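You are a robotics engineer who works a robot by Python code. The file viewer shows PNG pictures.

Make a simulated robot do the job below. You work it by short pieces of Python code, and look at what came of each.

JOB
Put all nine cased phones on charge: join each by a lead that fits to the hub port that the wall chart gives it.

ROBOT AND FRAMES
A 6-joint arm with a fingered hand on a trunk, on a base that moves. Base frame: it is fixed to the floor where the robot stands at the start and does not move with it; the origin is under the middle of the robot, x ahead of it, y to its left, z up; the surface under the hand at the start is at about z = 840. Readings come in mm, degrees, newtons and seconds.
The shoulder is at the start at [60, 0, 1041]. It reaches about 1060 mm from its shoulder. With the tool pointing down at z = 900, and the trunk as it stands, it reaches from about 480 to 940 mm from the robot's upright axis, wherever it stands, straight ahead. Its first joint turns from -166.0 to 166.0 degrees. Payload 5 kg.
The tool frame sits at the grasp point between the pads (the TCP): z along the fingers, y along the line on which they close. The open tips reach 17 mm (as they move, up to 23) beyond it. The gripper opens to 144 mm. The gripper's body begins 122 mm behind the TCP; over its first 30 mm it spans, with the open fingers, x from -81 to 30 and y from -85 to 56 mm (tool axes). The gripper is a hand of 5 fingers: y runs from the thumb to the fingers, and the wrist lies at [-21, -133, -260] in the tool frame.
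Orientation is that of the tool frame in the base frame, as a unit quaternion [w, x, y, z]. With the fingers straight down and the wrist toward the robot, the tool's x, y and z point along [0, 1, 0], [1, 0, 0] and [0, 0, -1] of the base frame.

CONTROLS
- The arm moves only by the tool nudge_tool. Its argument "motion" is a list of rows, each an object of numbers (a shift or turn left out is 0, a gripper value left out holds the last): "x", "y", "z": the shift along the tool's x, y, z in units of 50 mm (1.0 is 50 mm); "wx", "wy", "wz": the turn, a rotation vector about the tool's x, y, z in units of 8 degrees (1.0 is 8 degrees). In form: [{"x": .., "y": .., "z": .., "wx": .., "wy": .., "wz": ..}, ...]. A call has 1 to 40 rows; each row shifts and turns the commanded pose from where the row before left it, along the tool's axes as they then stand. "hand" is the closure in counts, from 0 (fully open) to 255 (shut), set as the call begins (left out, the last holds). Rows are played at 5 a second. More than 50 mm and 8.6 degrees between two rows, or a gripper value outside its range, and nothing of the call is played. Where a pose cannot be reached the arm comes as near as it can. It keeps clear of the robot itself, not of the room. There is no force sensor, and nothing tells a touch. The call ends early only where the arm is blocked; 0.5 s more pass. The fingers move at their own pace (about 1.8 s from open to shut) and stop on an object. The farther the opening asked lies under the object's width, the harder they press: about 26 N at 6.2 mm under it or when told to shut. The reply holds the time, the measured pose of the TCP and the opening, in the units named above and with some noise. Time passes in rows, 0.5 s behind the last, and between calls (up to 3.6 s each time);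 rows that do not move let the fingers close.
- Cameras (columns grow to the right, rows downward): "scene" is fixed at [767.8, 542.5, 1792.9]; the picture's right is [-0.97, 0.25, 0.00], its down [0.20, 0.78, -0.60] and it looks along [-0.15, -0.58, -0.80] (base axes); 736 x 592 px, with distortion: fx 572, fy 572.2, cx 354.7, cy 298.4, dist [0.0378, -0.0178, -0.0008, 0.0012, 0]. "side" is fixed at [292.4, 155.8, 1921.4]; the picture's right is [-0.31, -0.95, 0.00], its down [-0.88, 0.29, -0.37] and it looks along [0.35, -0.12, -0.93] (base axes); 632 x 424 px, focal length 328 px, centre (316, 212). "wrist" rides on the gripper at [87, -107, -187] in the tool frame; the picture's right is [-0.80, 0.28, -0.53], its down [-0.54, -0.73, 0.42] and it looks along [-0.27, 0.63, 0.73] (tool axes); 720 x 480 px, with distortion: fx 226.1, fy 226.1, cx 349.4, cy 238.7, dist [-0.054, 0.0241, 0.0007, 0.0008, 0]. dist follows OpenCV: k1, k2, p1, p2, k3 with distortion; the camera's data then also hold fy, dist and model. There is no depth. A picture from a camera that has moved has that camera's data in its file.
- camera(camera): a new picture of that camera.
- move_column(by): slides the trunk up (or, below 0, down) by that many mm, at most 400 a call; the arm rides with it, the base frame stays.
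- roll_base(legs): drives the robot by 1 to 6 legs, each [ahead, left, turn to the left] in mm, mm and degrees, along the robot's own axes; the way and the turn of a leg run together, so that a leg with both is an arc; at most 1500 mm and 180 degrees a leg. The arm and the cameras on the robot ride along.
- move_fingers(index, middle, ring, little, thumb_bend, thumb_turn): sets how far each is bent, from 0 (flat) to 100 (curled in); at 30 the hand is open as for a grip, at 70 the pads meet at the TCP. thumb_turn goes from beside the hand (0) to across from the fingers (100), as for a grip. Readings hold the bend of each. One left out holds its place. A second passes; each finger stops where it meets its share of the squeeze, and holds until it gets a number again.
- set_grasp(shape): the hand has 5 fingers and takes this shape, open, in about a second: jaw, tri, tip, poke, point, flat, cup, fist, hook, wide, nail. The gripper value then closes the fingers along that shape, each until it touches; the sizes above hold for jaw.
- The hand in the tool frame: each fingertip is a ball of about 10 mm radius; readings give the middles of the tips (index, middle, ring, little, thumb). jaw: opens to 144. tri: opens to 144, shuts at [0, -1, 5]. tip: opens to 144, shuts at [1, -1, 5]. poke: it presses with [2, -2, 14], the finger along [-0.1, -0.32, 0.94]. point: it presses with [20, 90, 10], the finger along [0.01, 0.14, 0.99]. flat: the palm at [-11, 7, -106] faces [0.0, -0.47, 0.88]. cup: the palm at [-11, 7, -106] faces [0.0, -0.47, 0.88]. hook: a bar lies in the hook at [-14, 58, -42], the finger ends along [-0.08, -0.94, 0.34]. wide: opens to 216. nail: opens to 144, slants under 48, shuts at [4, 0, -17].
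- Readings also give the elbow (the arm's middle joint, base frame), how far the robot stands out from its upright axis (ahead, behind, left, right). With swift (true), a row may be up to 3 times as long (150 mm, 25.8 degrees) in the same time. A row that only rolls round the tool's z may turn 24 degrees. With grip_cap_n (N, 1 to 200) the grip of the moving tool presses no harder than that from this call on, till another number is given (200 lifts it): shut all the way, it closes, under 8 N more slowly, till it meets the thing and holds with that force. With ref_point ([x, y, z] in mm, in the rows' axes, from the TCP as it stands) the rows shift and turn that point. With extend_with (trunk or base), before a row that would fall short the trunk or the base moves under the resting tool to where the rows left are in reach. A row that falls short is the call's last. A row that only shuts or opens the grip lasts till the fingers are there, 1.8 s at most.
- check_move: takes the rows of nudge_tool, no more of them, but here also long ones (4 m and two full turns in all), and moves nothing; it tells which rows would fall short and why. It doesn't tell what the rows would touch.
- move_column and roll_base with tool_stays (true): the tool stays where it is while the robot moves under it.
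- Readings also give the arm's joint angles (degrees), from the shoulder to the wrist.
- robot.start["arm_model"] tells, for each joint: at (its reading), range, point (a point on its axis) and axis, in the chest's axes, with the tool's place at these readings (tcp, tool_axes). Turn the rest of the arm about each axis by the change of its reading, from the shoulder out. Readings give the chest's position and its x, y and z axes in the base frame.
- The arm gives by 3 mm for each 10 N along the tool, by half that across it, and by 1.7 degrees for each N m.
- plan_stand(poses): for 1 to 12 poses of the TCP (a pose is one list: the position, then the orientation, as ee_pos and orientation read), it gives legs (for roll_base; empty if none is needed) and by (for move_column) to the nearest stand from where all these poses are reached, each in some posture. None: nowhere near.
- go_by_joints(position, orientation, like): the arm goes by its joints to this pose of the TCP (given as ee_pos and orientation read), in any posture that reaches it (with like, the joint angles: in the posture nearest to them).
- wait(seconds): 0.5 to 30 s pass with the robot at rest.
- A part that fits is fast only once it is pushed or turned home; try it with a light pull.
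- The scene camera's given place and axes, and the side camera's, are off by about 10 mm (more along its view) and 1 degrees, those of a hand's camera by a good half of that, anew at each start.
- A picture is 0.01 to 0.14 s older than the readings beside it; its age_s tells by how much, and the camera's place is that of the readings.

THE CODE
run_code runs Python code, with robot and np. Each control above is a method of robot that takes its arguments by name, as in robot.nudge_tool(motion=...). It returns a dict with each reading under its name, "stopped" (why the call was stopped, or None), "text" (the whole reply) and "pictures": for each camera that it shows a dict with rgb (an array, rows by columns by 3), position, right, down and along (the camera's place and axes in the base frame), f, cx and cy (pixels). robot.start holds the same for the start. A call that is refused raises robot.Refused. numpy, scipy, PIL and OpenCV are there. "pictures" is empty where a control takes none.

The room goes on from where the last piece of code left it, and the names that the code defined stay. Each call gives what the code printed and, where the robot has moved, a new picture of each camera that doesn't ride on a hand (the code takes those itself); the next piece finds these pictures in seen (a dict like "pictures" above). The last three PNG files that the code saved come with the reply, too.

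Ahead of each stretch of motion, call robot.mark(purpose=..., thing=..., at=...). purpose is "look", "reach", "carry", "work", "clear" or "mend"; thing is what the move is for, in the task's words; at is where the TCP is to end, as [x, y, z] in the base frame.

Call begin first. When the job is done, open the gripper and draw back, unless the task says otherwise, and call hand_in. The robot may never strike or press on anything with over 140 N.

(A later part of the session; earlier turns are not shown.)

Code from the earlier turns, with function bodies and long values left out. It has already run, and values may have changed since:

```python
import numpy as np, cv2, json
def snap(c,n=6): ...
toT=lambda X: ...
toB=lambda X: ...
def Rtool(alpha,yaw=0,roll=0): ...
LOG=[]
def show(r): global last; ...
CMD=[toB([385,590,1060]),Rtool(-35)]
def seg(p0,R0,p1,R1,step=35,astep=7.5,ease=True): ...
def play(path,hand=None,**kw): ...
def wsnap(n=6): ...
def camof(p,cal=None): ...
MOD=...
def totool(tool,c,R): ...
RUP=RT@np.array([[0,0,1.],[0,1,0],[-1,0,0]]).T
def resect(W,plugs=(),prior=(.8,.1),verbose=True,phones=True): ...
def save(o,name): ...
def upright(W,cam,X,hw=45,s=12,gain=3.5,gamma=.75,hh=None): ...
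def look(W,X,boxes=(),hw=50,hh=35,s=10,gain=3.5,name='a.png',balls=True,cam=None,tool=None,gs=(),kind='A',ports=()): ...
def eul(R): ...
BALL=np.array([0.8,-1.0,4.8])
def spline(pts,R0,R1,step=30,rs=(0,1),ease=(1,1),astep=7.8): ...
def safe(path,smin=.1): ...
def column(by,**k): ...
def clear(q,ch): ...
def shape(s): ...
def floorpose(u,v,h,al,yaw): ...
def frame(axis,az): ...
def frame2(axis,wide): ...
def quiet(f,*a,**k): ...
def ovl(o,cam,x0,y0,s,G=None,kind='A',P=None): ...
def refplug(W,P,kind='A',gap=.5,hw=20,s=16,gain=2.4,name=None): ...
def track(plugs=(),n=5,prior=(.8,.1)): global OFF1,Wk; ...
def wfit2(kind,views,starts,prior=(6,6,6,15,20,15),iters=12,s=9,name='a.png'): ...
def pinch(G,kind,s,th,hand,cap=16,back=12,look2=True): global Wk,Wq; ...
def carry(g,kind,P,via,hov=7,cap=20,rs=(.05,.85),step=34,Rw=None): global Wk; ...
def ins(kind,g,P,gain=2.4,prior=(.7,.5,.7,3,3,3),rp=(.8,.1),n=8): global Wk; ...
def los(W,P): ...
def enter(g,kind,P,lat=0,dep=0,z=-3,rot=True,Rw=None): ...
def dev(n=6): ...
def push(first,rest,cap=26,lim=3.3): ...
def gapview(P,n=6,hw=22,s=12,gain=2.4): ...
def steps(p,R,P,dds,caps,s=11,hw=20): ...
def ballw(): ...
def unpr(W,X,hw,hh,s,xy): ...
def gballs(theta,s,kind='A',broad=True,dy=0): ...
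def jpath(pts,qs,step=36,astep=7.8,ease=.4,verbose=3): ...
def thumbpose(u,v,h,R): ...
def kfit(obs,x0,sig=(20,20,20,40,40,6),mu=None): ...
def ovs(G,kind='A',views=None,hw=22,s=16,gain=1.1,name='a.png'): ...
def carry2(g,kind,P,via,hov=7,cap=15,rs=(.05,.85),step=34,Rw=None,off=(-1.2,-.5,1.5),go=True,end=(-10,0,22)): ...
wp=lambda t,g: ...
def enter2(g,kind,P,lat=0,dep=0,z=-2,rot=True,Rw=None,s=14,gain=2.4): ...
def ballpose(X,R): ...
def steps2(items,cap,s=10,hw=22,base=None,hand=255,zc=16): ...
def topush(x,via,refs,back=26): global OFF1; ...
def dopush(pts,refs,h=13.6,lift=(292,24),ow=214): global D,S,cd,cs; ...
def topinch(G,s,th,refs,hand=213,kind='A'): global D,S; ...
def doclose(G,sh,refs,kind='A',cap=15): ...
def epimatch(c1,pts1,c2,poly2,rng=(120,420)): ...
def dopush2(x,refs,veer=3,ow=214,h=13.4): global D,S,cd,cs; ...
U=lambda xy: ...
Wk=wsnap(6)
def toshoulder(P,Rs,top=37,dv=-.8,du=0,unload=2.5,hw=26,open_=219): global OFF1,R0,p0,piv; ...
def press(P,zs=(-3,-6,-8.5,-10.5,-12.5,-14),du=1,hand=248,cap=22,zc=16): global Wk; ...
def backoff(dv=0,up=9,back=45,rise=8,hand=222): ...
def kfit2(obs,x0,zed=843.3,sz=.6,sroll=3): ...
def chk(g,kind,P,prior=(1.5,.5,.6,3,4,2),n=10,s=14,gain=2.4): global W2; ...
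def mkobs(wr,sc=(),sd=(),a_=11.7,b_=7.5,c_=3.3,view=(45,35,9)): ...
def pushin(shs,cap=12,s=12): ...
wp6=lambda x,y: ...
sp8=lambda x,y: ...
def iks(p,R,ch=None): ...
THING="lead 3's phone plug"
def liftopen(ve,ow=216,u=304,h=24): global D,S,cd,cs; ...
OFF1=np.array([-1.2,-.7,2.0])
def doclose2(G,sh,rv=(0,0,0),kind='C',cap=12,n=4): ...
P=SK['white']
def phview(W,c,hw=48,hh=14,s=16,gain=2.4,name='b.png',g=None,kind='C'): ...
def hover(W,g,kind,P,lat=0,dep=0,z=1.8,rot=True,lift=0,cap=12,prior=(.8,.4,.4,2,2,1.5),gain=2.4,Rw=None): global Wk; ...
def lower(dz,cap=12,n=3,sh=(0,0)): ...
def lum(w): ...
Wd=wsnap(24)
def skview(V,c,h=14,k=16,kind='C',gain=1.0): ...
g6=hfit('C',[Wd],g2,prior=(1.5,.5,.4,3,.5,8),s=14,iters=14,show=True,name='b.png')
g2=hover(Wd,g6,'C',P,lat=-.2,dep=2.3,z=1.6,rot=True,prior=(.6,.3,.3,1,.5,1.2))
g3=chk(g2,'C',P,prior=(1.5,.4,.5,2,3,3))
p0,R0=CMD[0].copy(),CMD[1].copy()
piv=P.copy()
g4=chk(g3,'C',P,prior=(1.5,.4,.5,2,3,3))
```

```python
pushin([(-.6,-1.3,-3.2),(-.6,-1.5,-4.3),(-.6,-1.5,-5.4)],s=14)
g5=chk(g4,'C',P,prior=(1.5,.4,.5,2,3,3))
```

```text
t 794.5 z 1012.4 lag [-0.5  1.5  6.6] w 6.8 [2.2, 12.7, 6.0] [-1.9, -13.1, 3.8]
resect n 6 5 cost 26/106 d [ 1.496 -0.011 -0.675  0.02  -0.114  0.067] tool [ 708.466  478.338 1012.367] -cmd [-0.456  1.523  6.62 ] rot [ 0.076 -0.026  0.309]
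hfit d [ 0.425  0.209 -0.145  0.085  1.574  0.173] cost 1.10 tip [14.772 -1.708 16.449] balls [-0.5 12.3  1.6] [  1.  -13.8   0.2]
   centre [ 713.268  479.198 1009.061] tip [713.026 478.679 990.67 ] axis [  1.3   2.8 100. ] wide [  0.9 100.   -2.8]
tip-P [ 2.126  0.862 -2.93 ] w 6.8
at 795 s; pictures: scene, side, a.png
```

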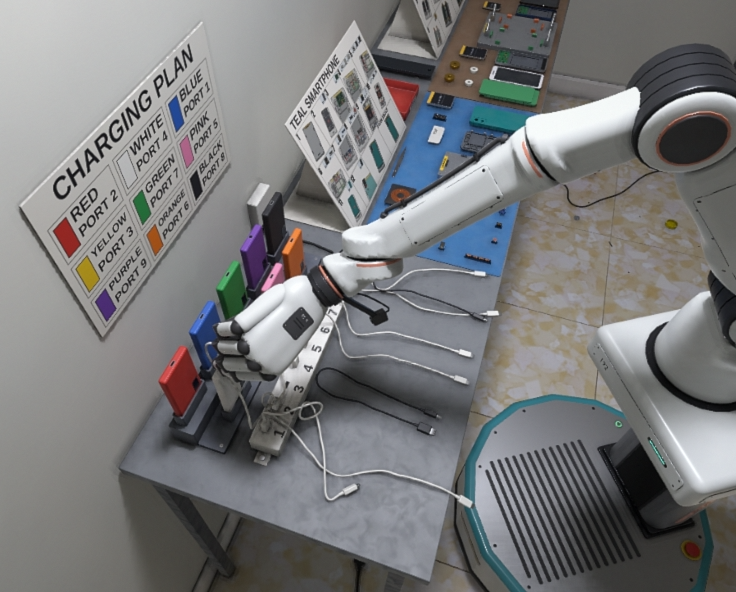

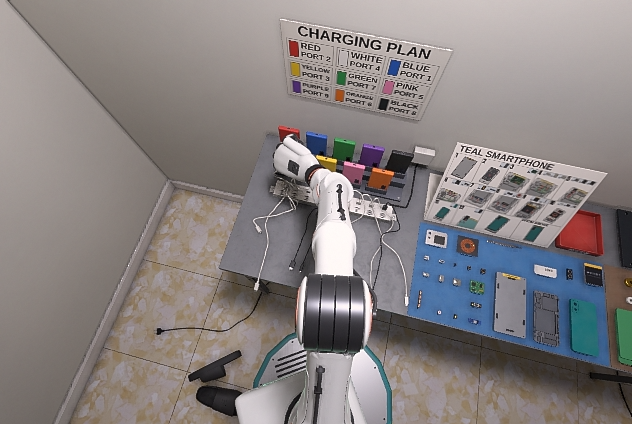

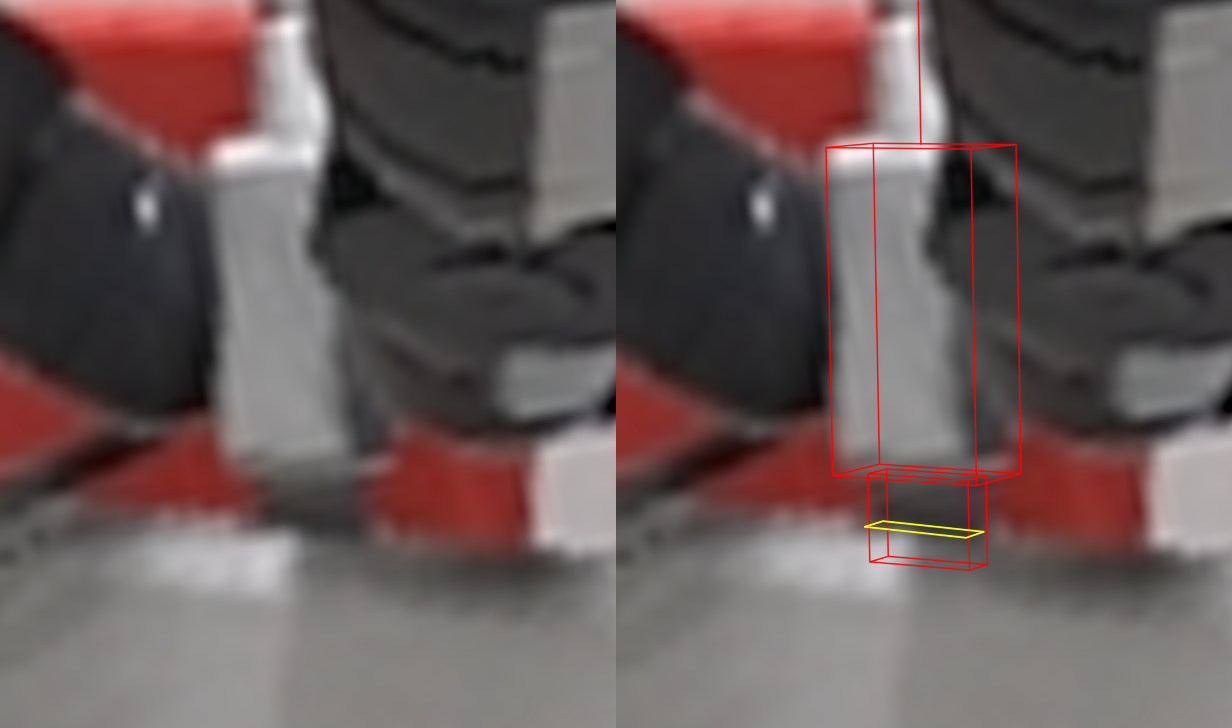

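```python
pushin([(-.6,-.9,-5.6),(-.5,-.6,-6.8),(-.4,-.6,-8.0)],cap=18,s=14)
g6=chk(g5,'C',P,prior=(1.5,.4,.5,2,3,3))
```

```text
t 795.7 z 1010.5 lag [-0.2  1.4  7.3] w 5.1 [1.1, 13.1, 6.2] [-3.8, -12.5, 2.6]
resect n 6 5 cost 36/111 d [ 0.349 -0.501  0.663  0.026 -0.084  0.06 ] tool [ 708.892  479.083 1010.472] -cmd [-0.23   1.368  7.325] rot [0.12  0.029 0.347]
hfit d [1.1   0.138 0.127 0.07  0.013 1.3  ] cost 1.48 tip [13.932 -1.851 15.682] balls [-0.5 12.5  0.7] [  1.9 -13.6   0. ]
   centre [ 713.581  480.118 1008.259] tip [713.314 479.195 989.884] axis [ 1.5  5.  99.9] wide [ 0.7 99.9 -5. ]
tip-P [ 2.414  1.379 -3.716] w 5.1
at 796 s; pictures: scene, side, a.png
```

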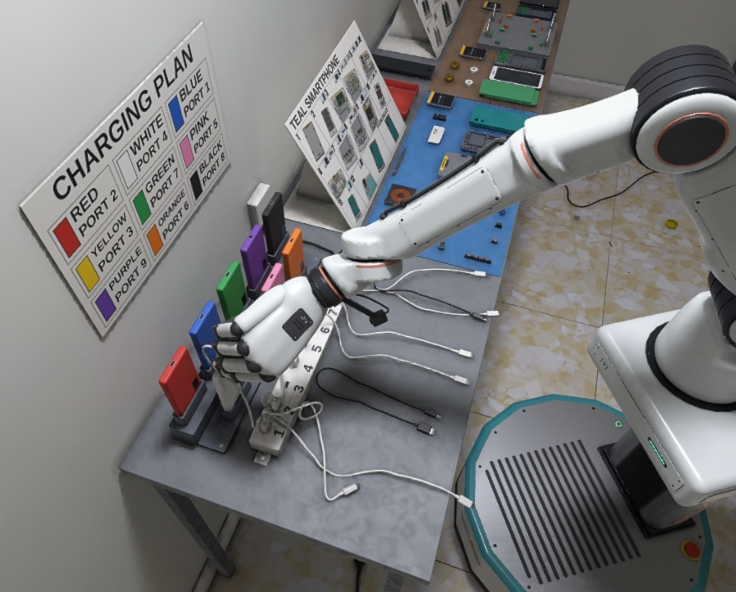

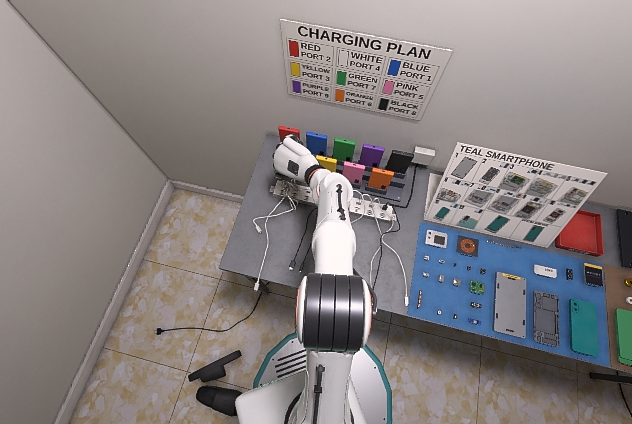

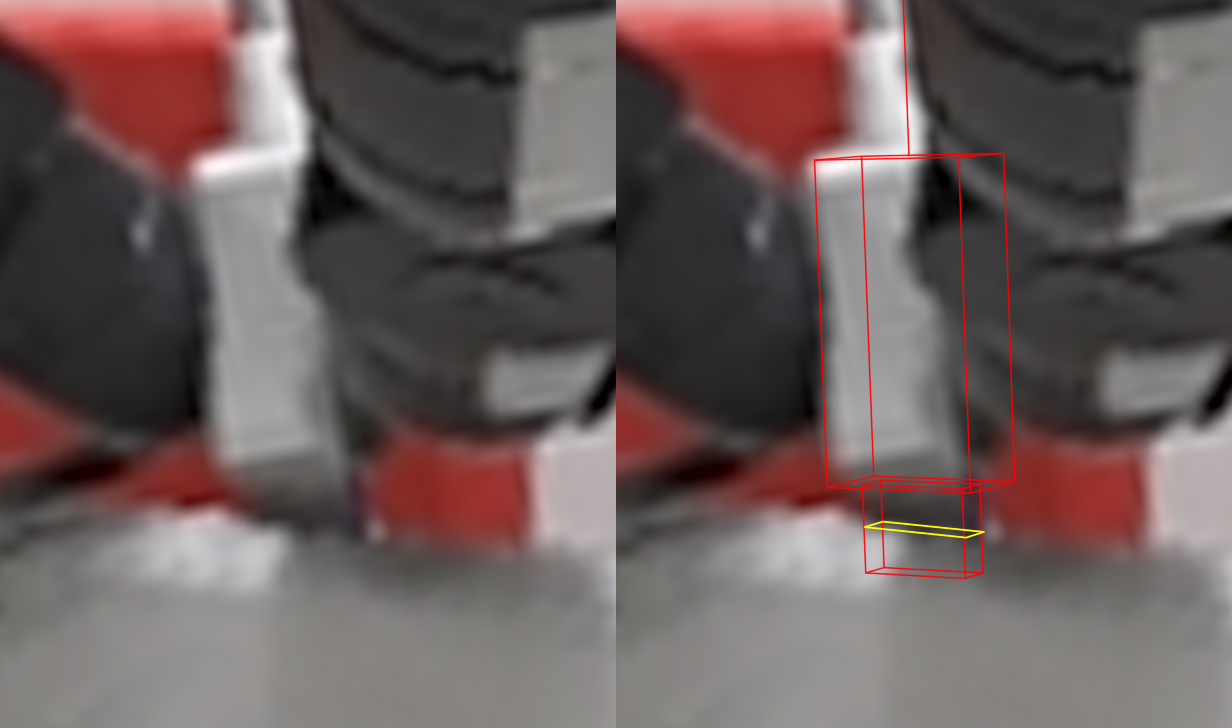

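```python
pushin([(-.7,-1.4,-6.4),(-1.1,-2.4,-5.4),(-1.2,-2.7,-5.4)],cap=16,s=14)
g7=chk(g5,'C',P,prior=(1.5,.4,.5,2,3,3))
```

```text
t 797.0 z 1011.1 lag [0.  2.4 5.4] w 5.1 [2.4, 13.8, 5.5] [-3.1, -12.2, 2.6]
resect n 6 5 cost 33/110 d [ 0.309  0.552 -0.221  0.001 -0.096  0.002] tool [ 708.368  478.017 1011.083] -cmd [0.046 2.402 5.336] rot [0.067 0.061 0.314]
hfit d [ 0.633  0.715  0.715  0.214 -0.504  1.885] cost 1.58 tip [14.58  -1.506 15.641] balls [-0.5 12.7  1.4] [  1.7 -13.9  -0.1]
   centre [ 712.466  479.616 1008.391] tip [712.354 478.488 990.026] axis [ 0.6  6.1 99.8] wide [ 0.5 99.8 -6.1]
tip-P [ 1.454  0.671 -3.574] w 5.1
at 797 s; pictures: scene, side, a.png
```

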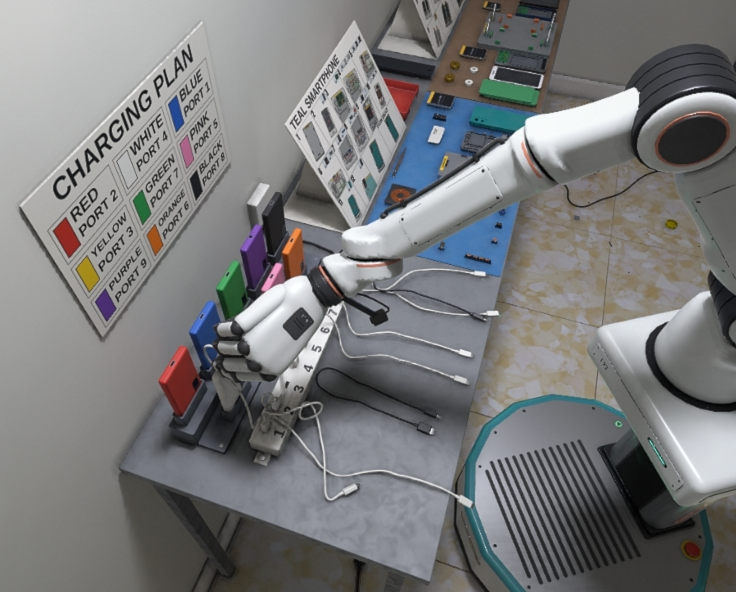

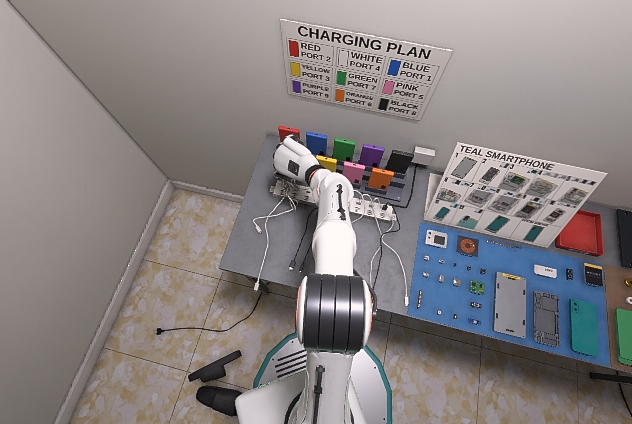

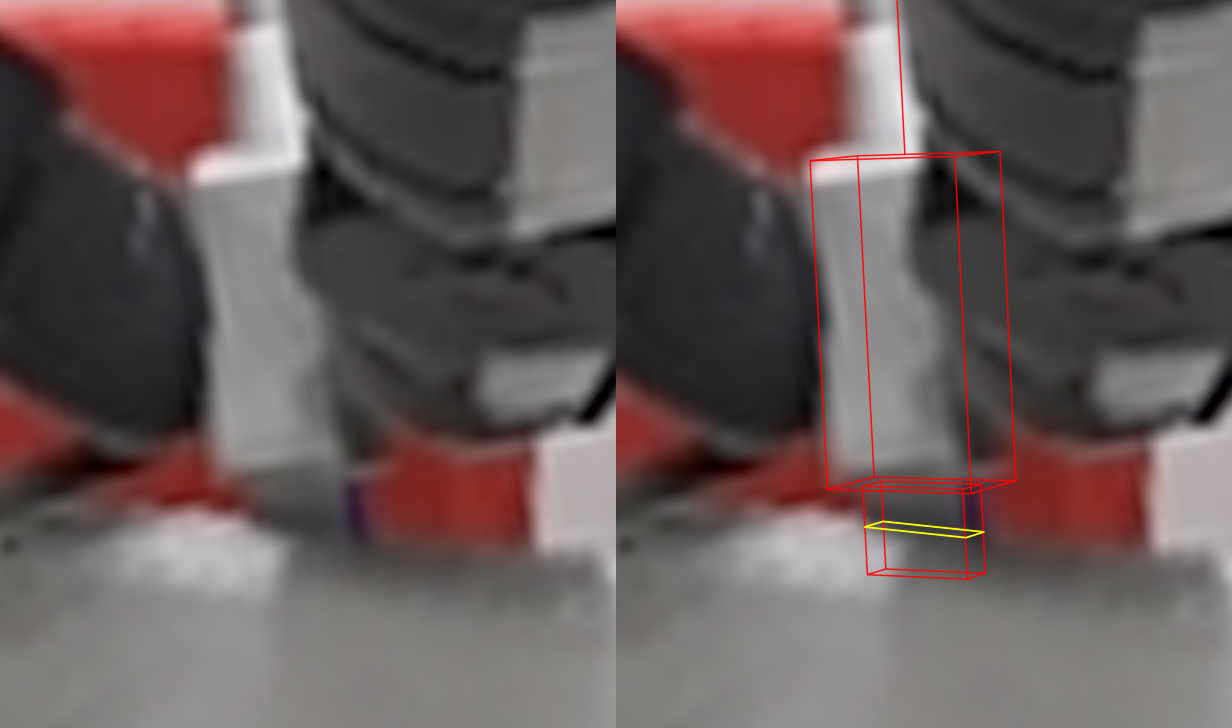

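```python
def toshoulder2(P,Rs,top=35,dv=0,du=1.5,un=(0,0,3),hw=24,open_=224,off=(-.8,.5,2.2),kind='C'):
    global OFF1,p0,R0,piv
    OFF1=np.array(off)
    e=ballpose(P+toB([du,dv,top]),Rs)
    robot.mark(purpose='work',thing=THING,at=list(e[0]))
    a=(CMD[0]+toB(un),CMD[1])
    play(safe([a,a]+seg(a[0],a[1],e[0],e[1],5,ease=False)+[e]),hand=open_)
    track(n=10)
    look(Wk,P+[0,0,top-15],hw=hw,hh=28,s=14,gain=2.6,tool=Wk['tool'],cam=Wk['camr'],ports=[P],name='b.png',kind=kind)
    ft=np.array(Wk['read']['fingertips']); print('balls',toT(Wk['tool'][0]+Wk['tool'][1]@ft[0]-P),toT(Wk['tool'][0]+Wk['tool'][1]@ft[4]-P))
    p0,R0=CMD[0].copy(),CMD[1].copy(); piv=P.copy()
toshoulder2(P,Rtool(54,0,4),top=35.5,dv=.2,du=1.3,un=(0,1.6,2.8))
```

```text
rows 8 jstep 1 smin 0.22 [ 22.  32. 103. -56. -42.  -9.] [ 22.  34. 103. -53. -38.  -7.] cam z 1039
t 798.7 T [ 708.773  479.042 1032.3  ] alpha 53.8 y [0.    0.997 0.072] w 16.9 stop None q [21.7, 31.1, 0.0, 102.8, -56.8, -38.2, -6.1] chest [50.5, 201.9, 1168.7]
   n 8 cmd [ 709.587  478.272 1030.43 ] meas-cmd [-0.814  0.77   1.87 ] rot [0.133 0.272 0.002] tips [1.5, 18.0, 6.1] [0.5, -19.2, 4.2]
resect n 7 6 cost 37/141 d [ 0.872 -0.381 -0.03   0.148 -0.063  0.02 ] tool [ 708.57   478.136 1032.892] -cmd [-1.017 -0.136  2.463] rot [0.064 0.346 0.001]
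balls [ 1.702 18.614 35.757] [  0.749 -18.629  35.047]
at 799 s; pictures: scene, side, b.png
```

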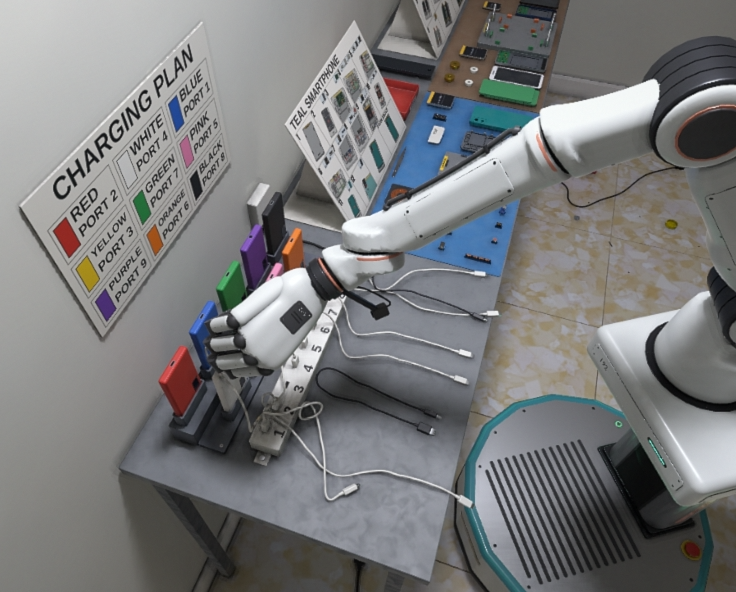

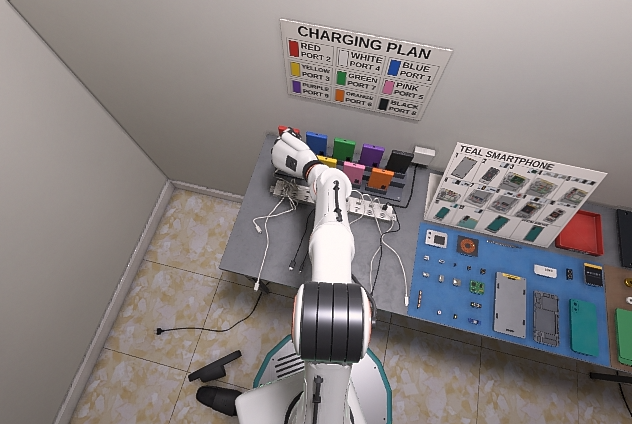

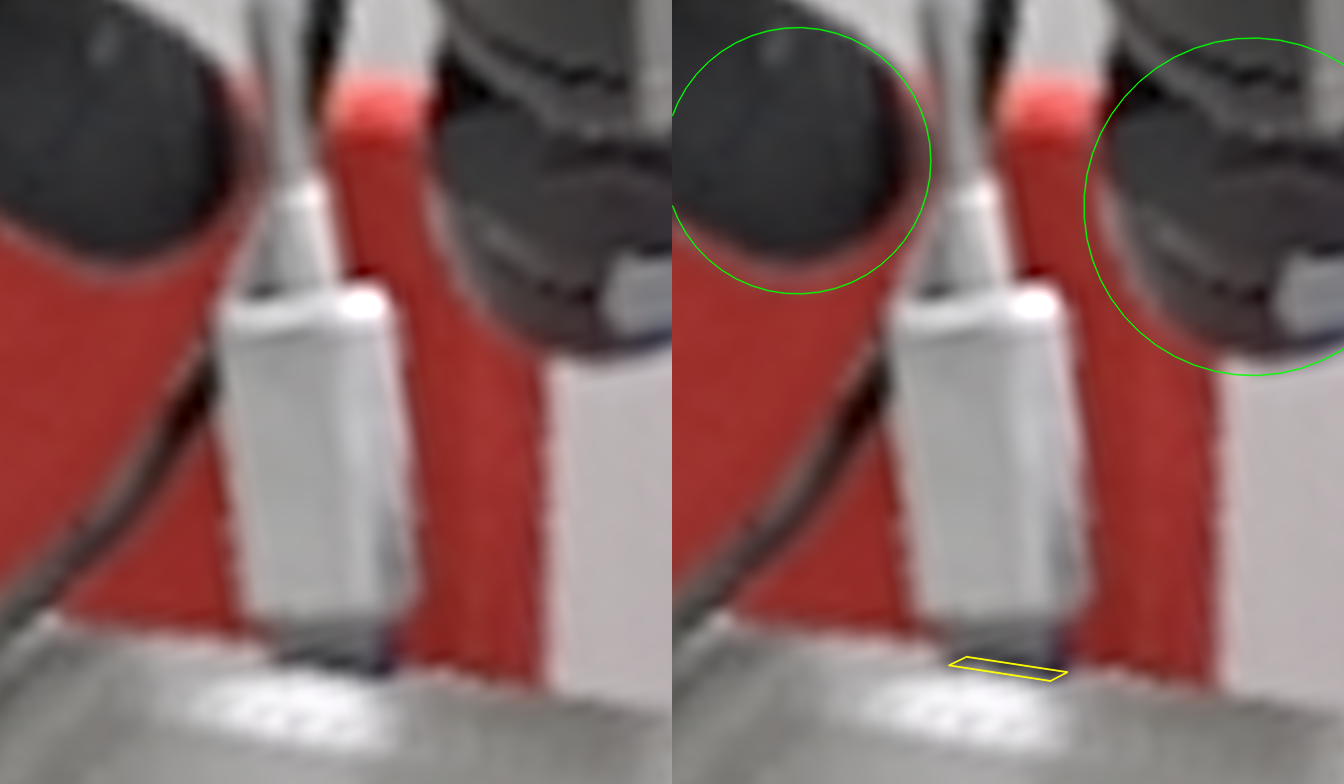

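```python
def press2(P,sh0=(0,0),sh1=(0,0),zs=(-3,-5.5,-7.5,-9.5,-11.5),hand=248,cap=20,zc=14):
    global Wk
    robot.mark(purpose='work',thing=THING,at=list(p0+[0,0,zs[-1]]))
    a=np.array(sh0,float); b=np.array(sh1,float)
    path=[(p0+toB([*a,0]),R0)]*2+[(p0+toB([*(a+(b-a)*z/zs[-1]),z]),R0) for z in zs]; path+=[path[-1]]
    play(safe(path),hand=hand,grip_cap_n=cap)
    Wk=wsnap(10); resect(Wk)
    save(upright(Wk,Wk['camr'],P+[0,0,zc],hw=24,hh=26,s=14,gain=2.8)[0],'a.png')
press2(P,(0,1.8),(.3,.6))
```

```text
rows 8 jstep 1 smin 0.22 [ 22.  32. 103. -56. -39.  -9.] [ 22.  33. 103. -54. -38.  -7.] cam z 1051
t 800.8 T [ 710.675  480.153 1028.5  ] alpha 54.4 y [-0.004  0.997  0.073] w 3.8 stop None q [21.6, 32.1, 0.0, 102.7, -54.5, -38.9, -8.4] chest [49.9, 202.1, 1168.7]
   n 8 cmd [ 709.887  478.872 1018.93 ] meas-cmd [0.788 1.281 9.57 ] rot [ 0.208 -0.355  0.193] tips [0.7, 11.6, 5.6] [-3.0, -10.8, 2.9]
resect n 7 6 cost 19/126 d [-0.116 -0.637 -0.292  0.034 -0.018  0.09 ] tool [ 709.918  480.708 1027.541] -cmd [0.031 1.836 8.611] rot [ 0.225 -0.247  0.15 ]
at 801 s; pictures: scene, side, a.png
```

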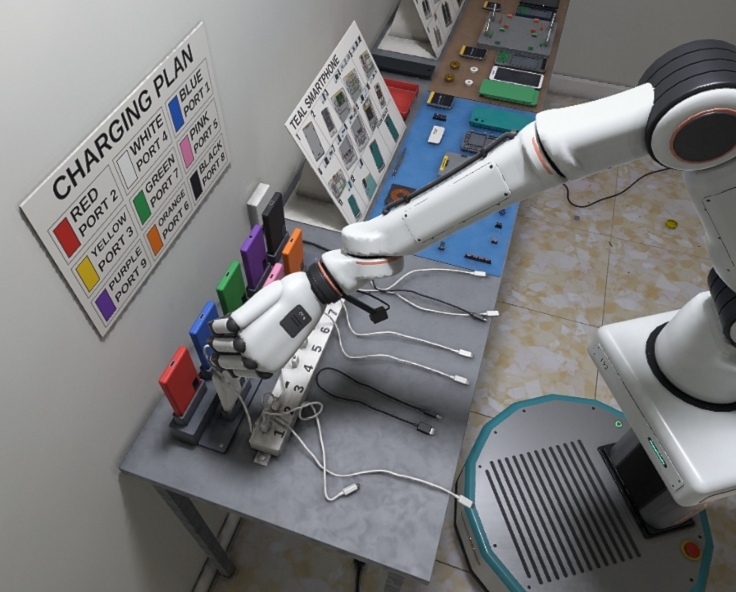

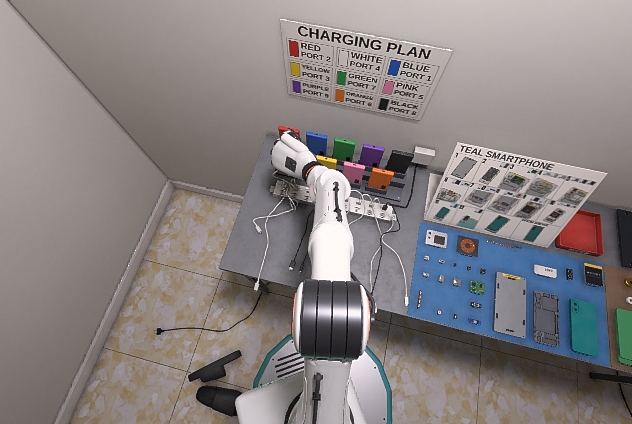

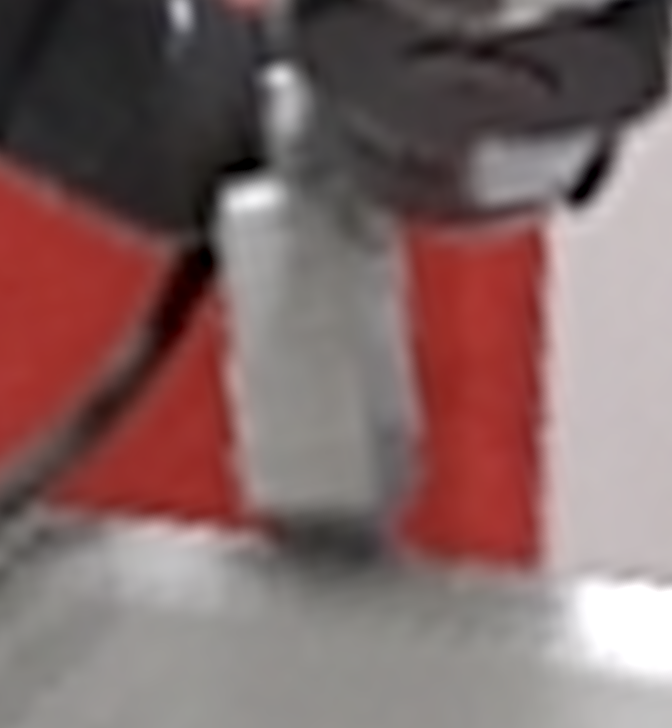

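```python
a=CMD[0]+toB([0,1,9]); e=a+toB([-42,-8,8])
robot.mark(purpose='look',thing=THING,at=list(e))
play(safe([(CMD[0]+[0,0,6],CMD[1]),(a,CMD[1]),(a+toB([-7,0,2]),CMD[1]),(a+toB([-22,-2,5]),CMD[1]),(e,CMD[1]),(e,CMD[1])]),hand=222)
track(n=16); S=snap('scene',16); cs=camof(S); D=snap('side',16); cd=camof(D)
Gu=(P+[0,0,15],RUP)
ovs(Gu,'C',gain=1.3)
look(Wk,P+[0,0,15],hw=20,hh=26,s=16,gain=2.4,tool=Wk['tool'],cam=Wk['camr'],ports=[P],name='b.png',kind='C',gs=[totool(Wk['tool'],*Gu)],balls=False)
```

```text
rows 6 jstep 4 smin 0.22 [ 21.  26. 103. -55. -40. -11.] [ 22.  32. 111. -52. -38.  -8.] cam z 1057
t 802.4 T [ 668.363  471.37  1037.9  ] alpha 54.1 y [-0.004  0.997  0.072] w 20.2 stop None q [21.6, 25.5, 0.0, 111.4, -52.0, -39.7, -10.9] chest [50.5, 201.8, 1168.7]
   n 6 cmd [ 667.887  471.872 1035.93 ] meas-cmd [ 0.476 -0.502  1.97 ] rot [ 0.117 -0.06   0.231] tips [1.3, 18.8, 6.1] [0.0, -20.1, 3.7]
resect n 10 6 cost 27/155 d [ 0.481 -0.216 -0.156  0.106 -0.075  0.054] tool [ 667.338  471.853 1038.357] -cmd [-0.549 -0.019  2.427] rot [0.091 0.162 0.077]
at 802 s; pictures: scene, side, a.png, b.png
```

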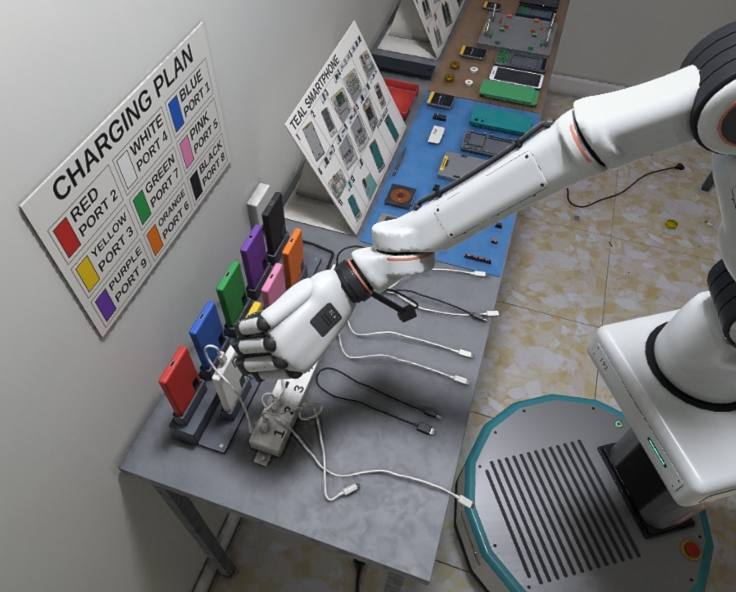

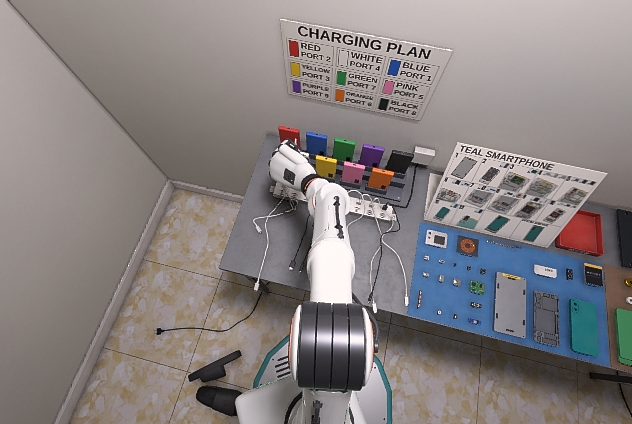

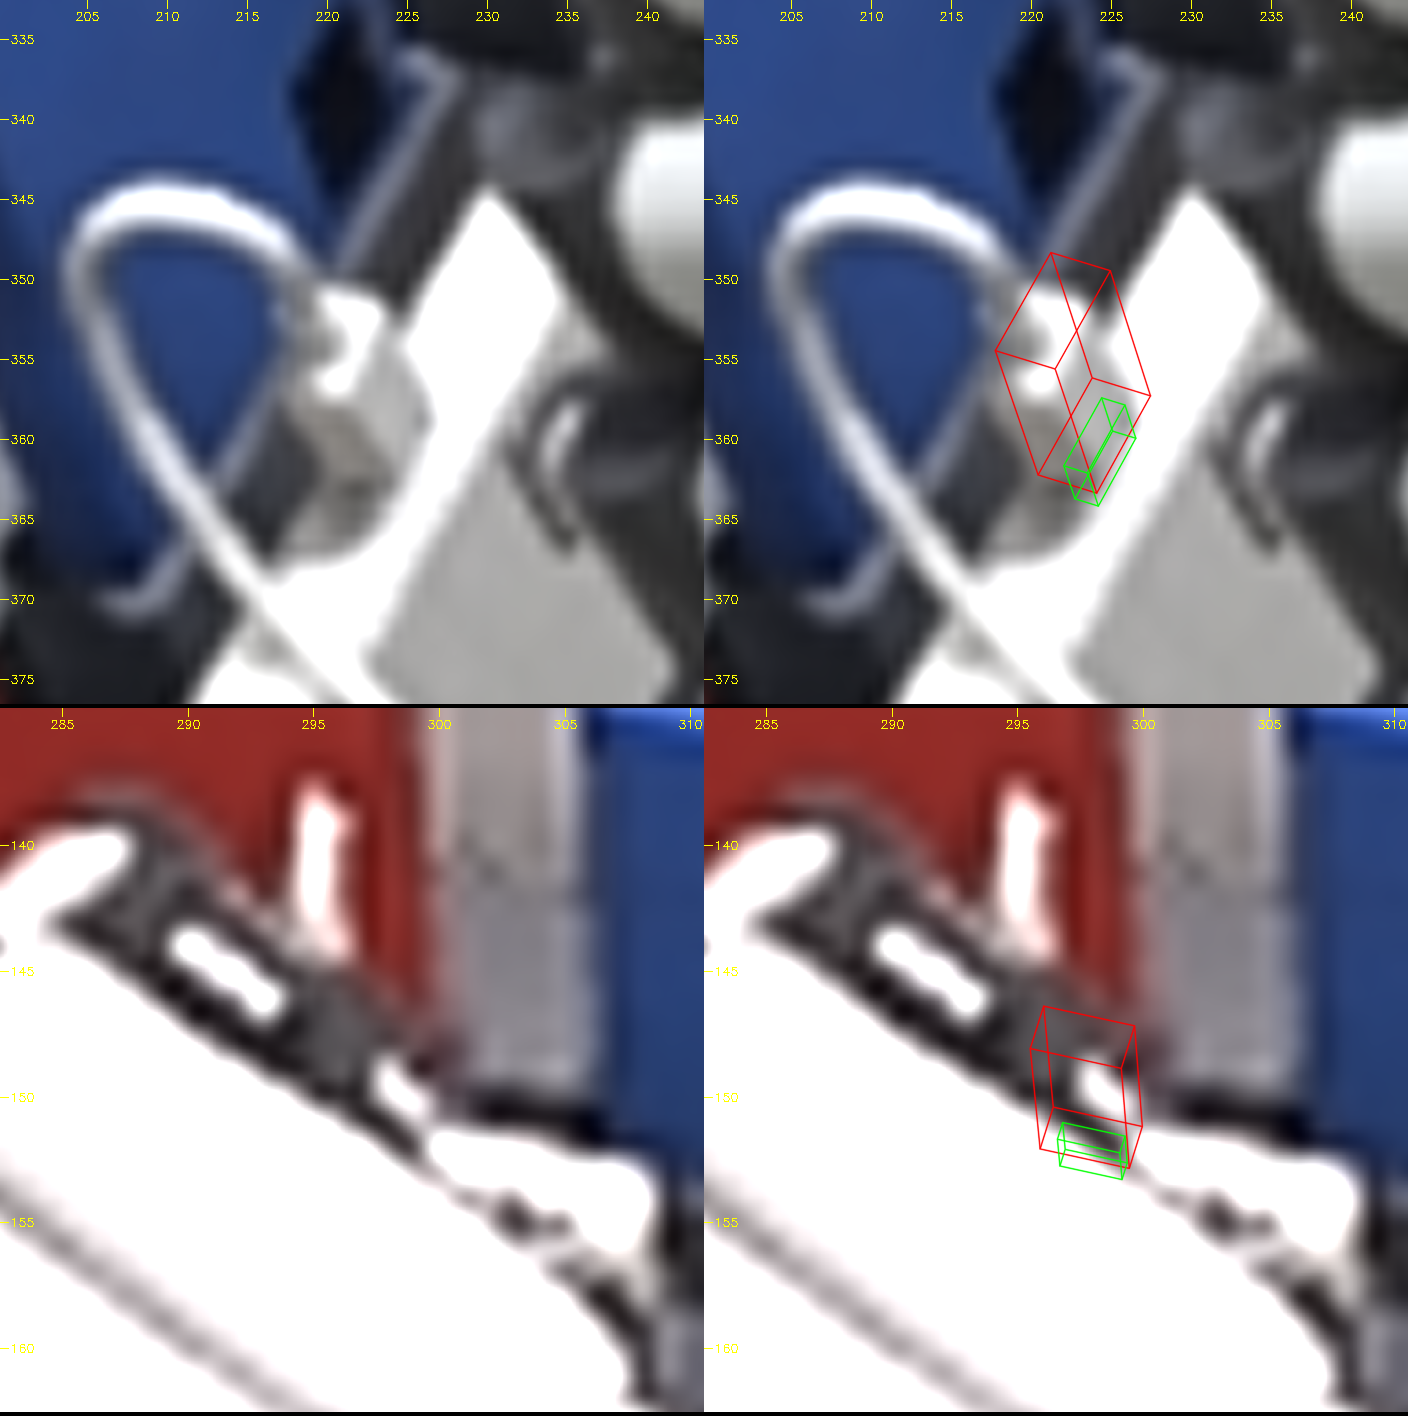

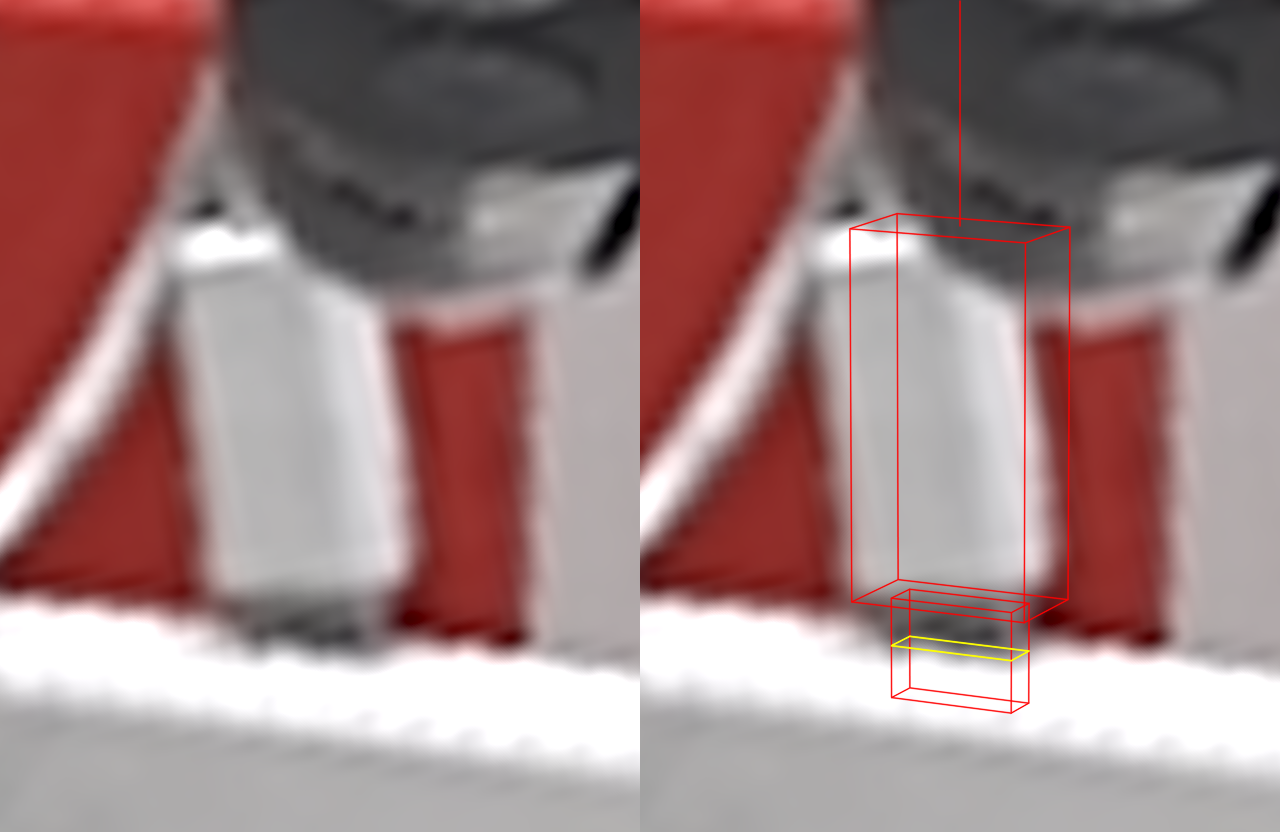

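```python
OFF1=np.array([-.8,.2,2.3]); Rs=Rtool(54,0,6)
e=ballpose(P+toB([.6,2.2,35.5]),Rs)
robot.mark(purpose='mend',thing=THING,at=list(e[0]))
path=spline([CMD[0],e[0]+toB([-16,-1,2]),e[0]],CMD[1],Rs,step=14)
play(safe(path),hand=222)
f=ballpose(P+toB([.6,-1.4,35.0]),Rs)
play(safe([e,e]+seg(e[0],e[1],f[0],f[1],1.3,ease=False)+[f]),hand=248,grip_cap_n=16)
track(n=12)
look(Wk,P+[0,0,15],hw=20,hh=26,s=16,gain=2.6,tool=Wk['tool'],cam=Wk['camr'],ports=[P],name='b.png',kind='C',gs=[totool(Wk['tool'],*Gu)],balls=False)
```

```text
rows 4 jstep 3 smin 0.22 [ 21.  27. 103. -54. -41. -11.] [ 22.  32. 110. -52. -40.  -7.] cam z 1058
t 803.6 T [ 708.097  480.272 1032.5  ] alpha 54.1 y [-0.001  0.995  0.098] w 20.2 stop None q [22.0, 31.4, 0.0, 103.3, -54.2, -40.1, -6.9] chest [50.5, 201.7, 1168.7]
   n 4 cmd [ 708.887  480.448 1030.354] meas-cmd [-0.79  -0.176  2.146] rot [-0.349  0.022  0.04 ] tips [1.3, 18.8, 6.1] [0.0, -20.1, 3.7]
   rows 6 jstep 1 smin 0.23 [ 22.  32. 103. -54. -41.  -7.] [ 22.  32. 103. -54. -41.  -7.] cam z 1058
t 805.9 T [ 708.254  477.635 1032.6  ] alpha 54.0 y [-0.001  0.994  0.109] w 3.8 stop None q [22.4, 31.5, 0.0, 103.3, -54.3, -40.8, -6.3] chest [50.3, 201.8, 1168.7]
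   n 6 cmd [ 708.887  476.848 1029.854] meas-cmd [-0.633  0.787  2.746] rot [0.24  0.192 0.103] tips [2.3, 9.7, 6.0] [-0.1, -12.5, 3.3]
resect n 6 6 cost 29/133 d [ 0.593  0.04  -0.693  0.057 -0.018 -0.018] tool [ 707.912  477.524 1032.901] -cmd [-0.975  0.676  3.047] rot [ 0.159  0.237 -0.015]
at 806 s; pictures: scene, side, b.png
```

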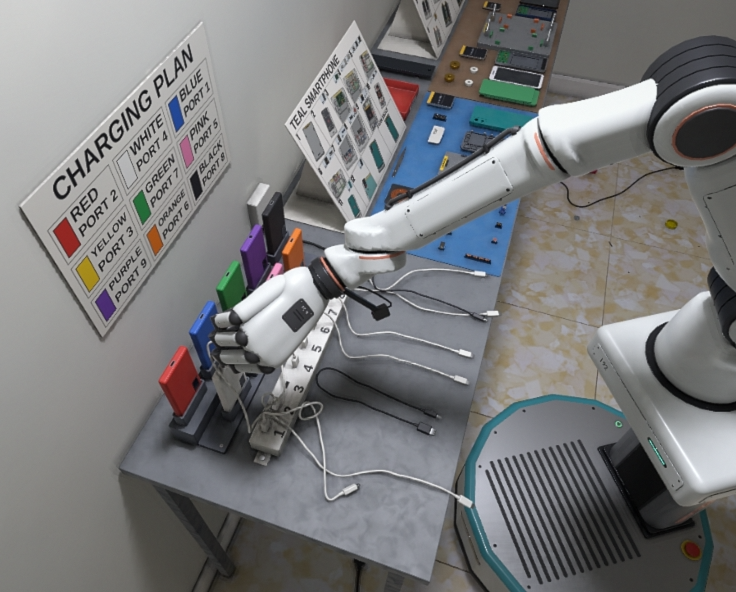

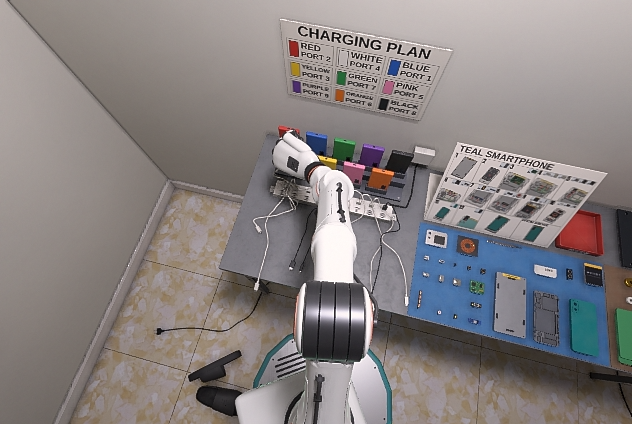

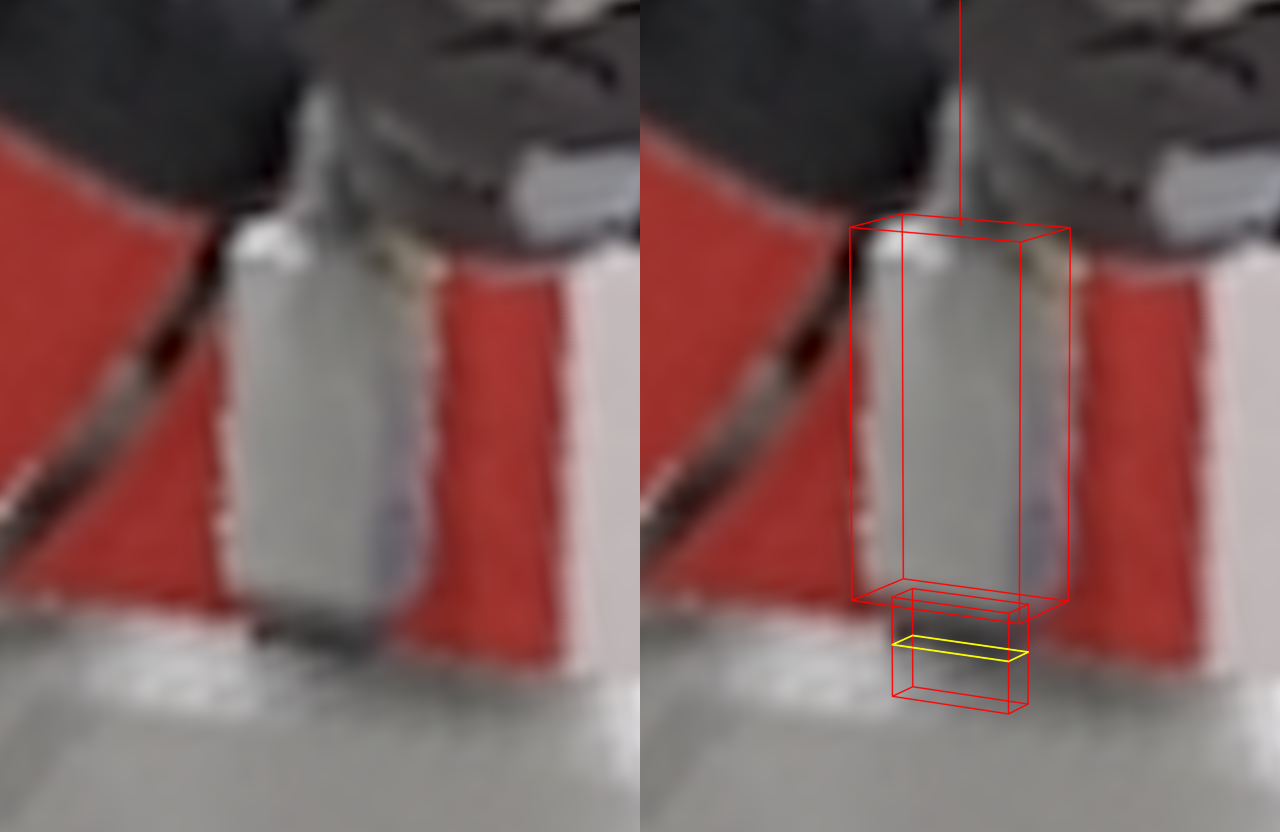

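```python
import inspect
p0,R0=CMD[0].copy(),CMD[1].copy()
press2(P,(0,0),(.3,0),zs=(-2.5,-5,-7,-9,-10.5),hand=248,cap=18)
print(last['fingertips'], last['gripper_width'])
```

```text
rows 8 jstep 1 smin 0.23 [ 22.  32. 103. -54. -41.  -9.] [ 22.  33. 103. -52. -41.  -7.] cam z 1047
t 807.7 T [ 710.2    477.941 1021.   ] alpha 54.0 y [-0.001  0.994  0.109] w 1.6 stop None q [22.4, 32.8, 0.0, 103.2, -52.7, -41.4, -7.9] chest [50.6, 201.7, 1168.6]
   n 8 cmd [ 709.187  476.848 1019.354] meas-cmd [1.013 1.092 1.646] rot [0.24  0.192 0.103] tips [0.6, 12.0, 7.1] [-1.0, -16.5, 5.2]
resect n 6 6 cost 35/128 d [ 1.152  0.05   1.108  0.063 -0.026  0.104] tool [ 708.633  477.553 1021.253] -cmd [-0.554  0.704  1.899] rot [0.15  0.299 0.015]
[[0.6, 12.0, 7.1], [-13.3, -4.8, -68.2], [-35.0, -10.1, -80.1], [-52.6, -10.6, -89.1], [-1.0, -16.5, 5.2]] 1.6
at 808 s; pictures: scene, side, a.png
```

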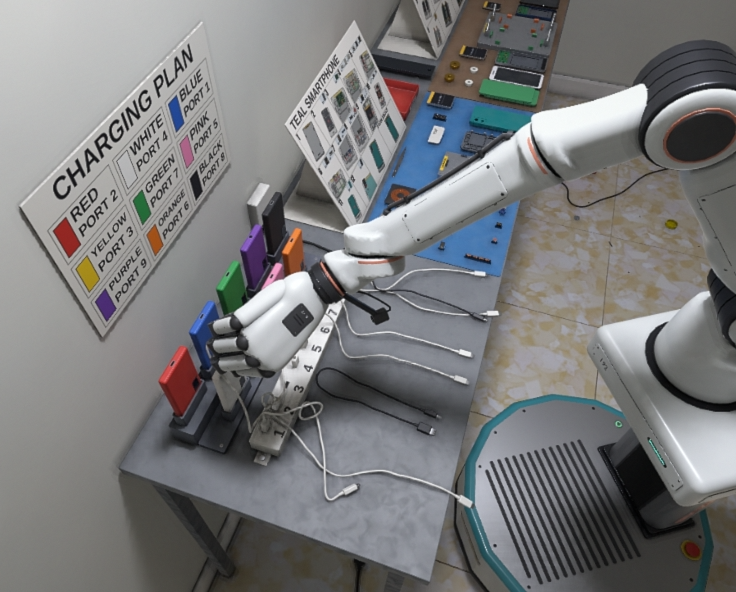

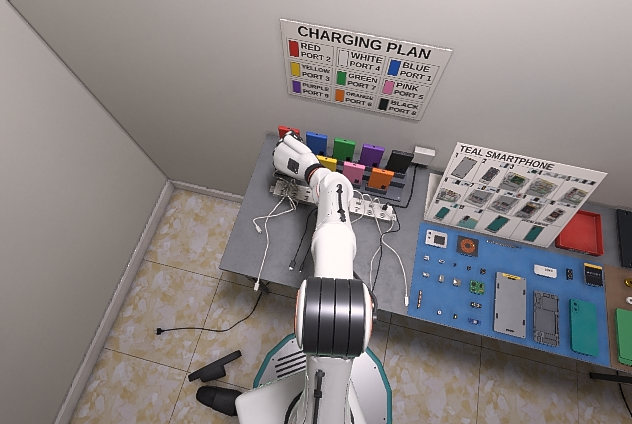

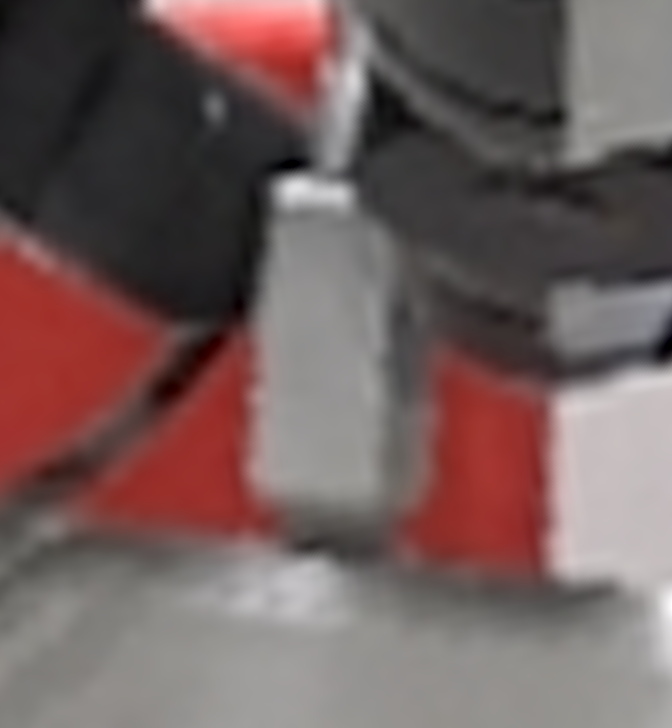

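```python
ft=np.array(Wk['read']['fingertips']); print('balls',toT(Wk['tool'][0]+Wk['tool'][1]@ft[0]-P),toT(Wk['tool'][0]+Wk['tool'][1]@ft[4]-P))
print(MOD['C'] if not callable(MOD['C']) else 'f')
print(toT(P))
print(BALL)
for l in LOG[-8:]:
    print({k:l[k] for k in ('t','gripper_width','fingertips') if k in l})
```

```text
balls [ 3.103 12.168 24.278] [  2.511 -16.427  23.625]
[11.9   6.    3.25  1.    6.5   4.2   1.3   1.    2.3   7.  ]
[710.9   477.817 993.6  ]
[ 0.8 -1.   4.8]
{'t': 795.7, 'gripper_width': 5.1, 'fingertips': [[1.1, 13.1, 6.2], [-12.1, -3.2, -83.8], [-36.7, -6.1, -92.6], [-51.7, -8.0, -100.8], [-3.8, -12.5, 2.6]]}
{'t': 797.0, 'gripper_width': 5.1, 'fingertips': [[2.4, 13.8, 5.5], [-12.1, -3.2, -83.8], [-36.7, -6.1, -92.6], [-51.7, -8.0, -100.8], [-3.1, -12.2, 2.6]]}
{'t': 798.7, 'gripper_width': 16.9, 'fingertips': [[1.5, 18.0, 6.1], [-12.6, -5.8, -67.4], [-35.4, -9.4, -78.1], [-50.1, -12.1, -87.9], [0.5, -19.2, 4.2]]}
{'t': 800.8, 'gripper_width': 3.8, 'fingertips': [[0.7, 11.6, 5.6], [-12.2, -5.2, -78.6], [-34.5, -7.5, -89.7], [-51.9, -9.2, -97.5], [-3.0, -10.8, 2.9]]}
{'t': 802.4, 'gripper_width': 20.2, 'fingertips': [[1.3, 18.8, 6.1], [-12.6, -5.2, -67.6], [-34.7, -9.7, -79.4], [-51.3, -12.4, -88.1], [0.0, -20.1, 3.7]]}
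{'t': 803.6, 'gripper_width': 20.2, 'fingertips': [[1.3, 18.8, 6.1], [-12.6, -5.2, -67.6], [-34.7, -9.7, -79.4], [-51.3, -12.4, -88.1], [0.0, -20.1, 3.7]]}
{'t': 805.9, 'gripper_width': 3.8, 'fingertips': [[2.3, 9.7, 6.0], [-11.8, -4.6, -79.1], [-36.5, -8.5, -88.3], [-52.5, -9.3, -97.0], [-0.1, -12.5, 3.3]]}
{'t': 807.7, 'gripper_width': 1.6, 'fingertips': [[0.6, 12.0, 7.1], [-13.3, -4.8, -68.2], [-35.0, -10.1, -80.1], [-52.6, -10.6, -89.1], [-1.0, -16.5, 5.2]]}
at 808 s; pictures: none, as the robot has not moved
```

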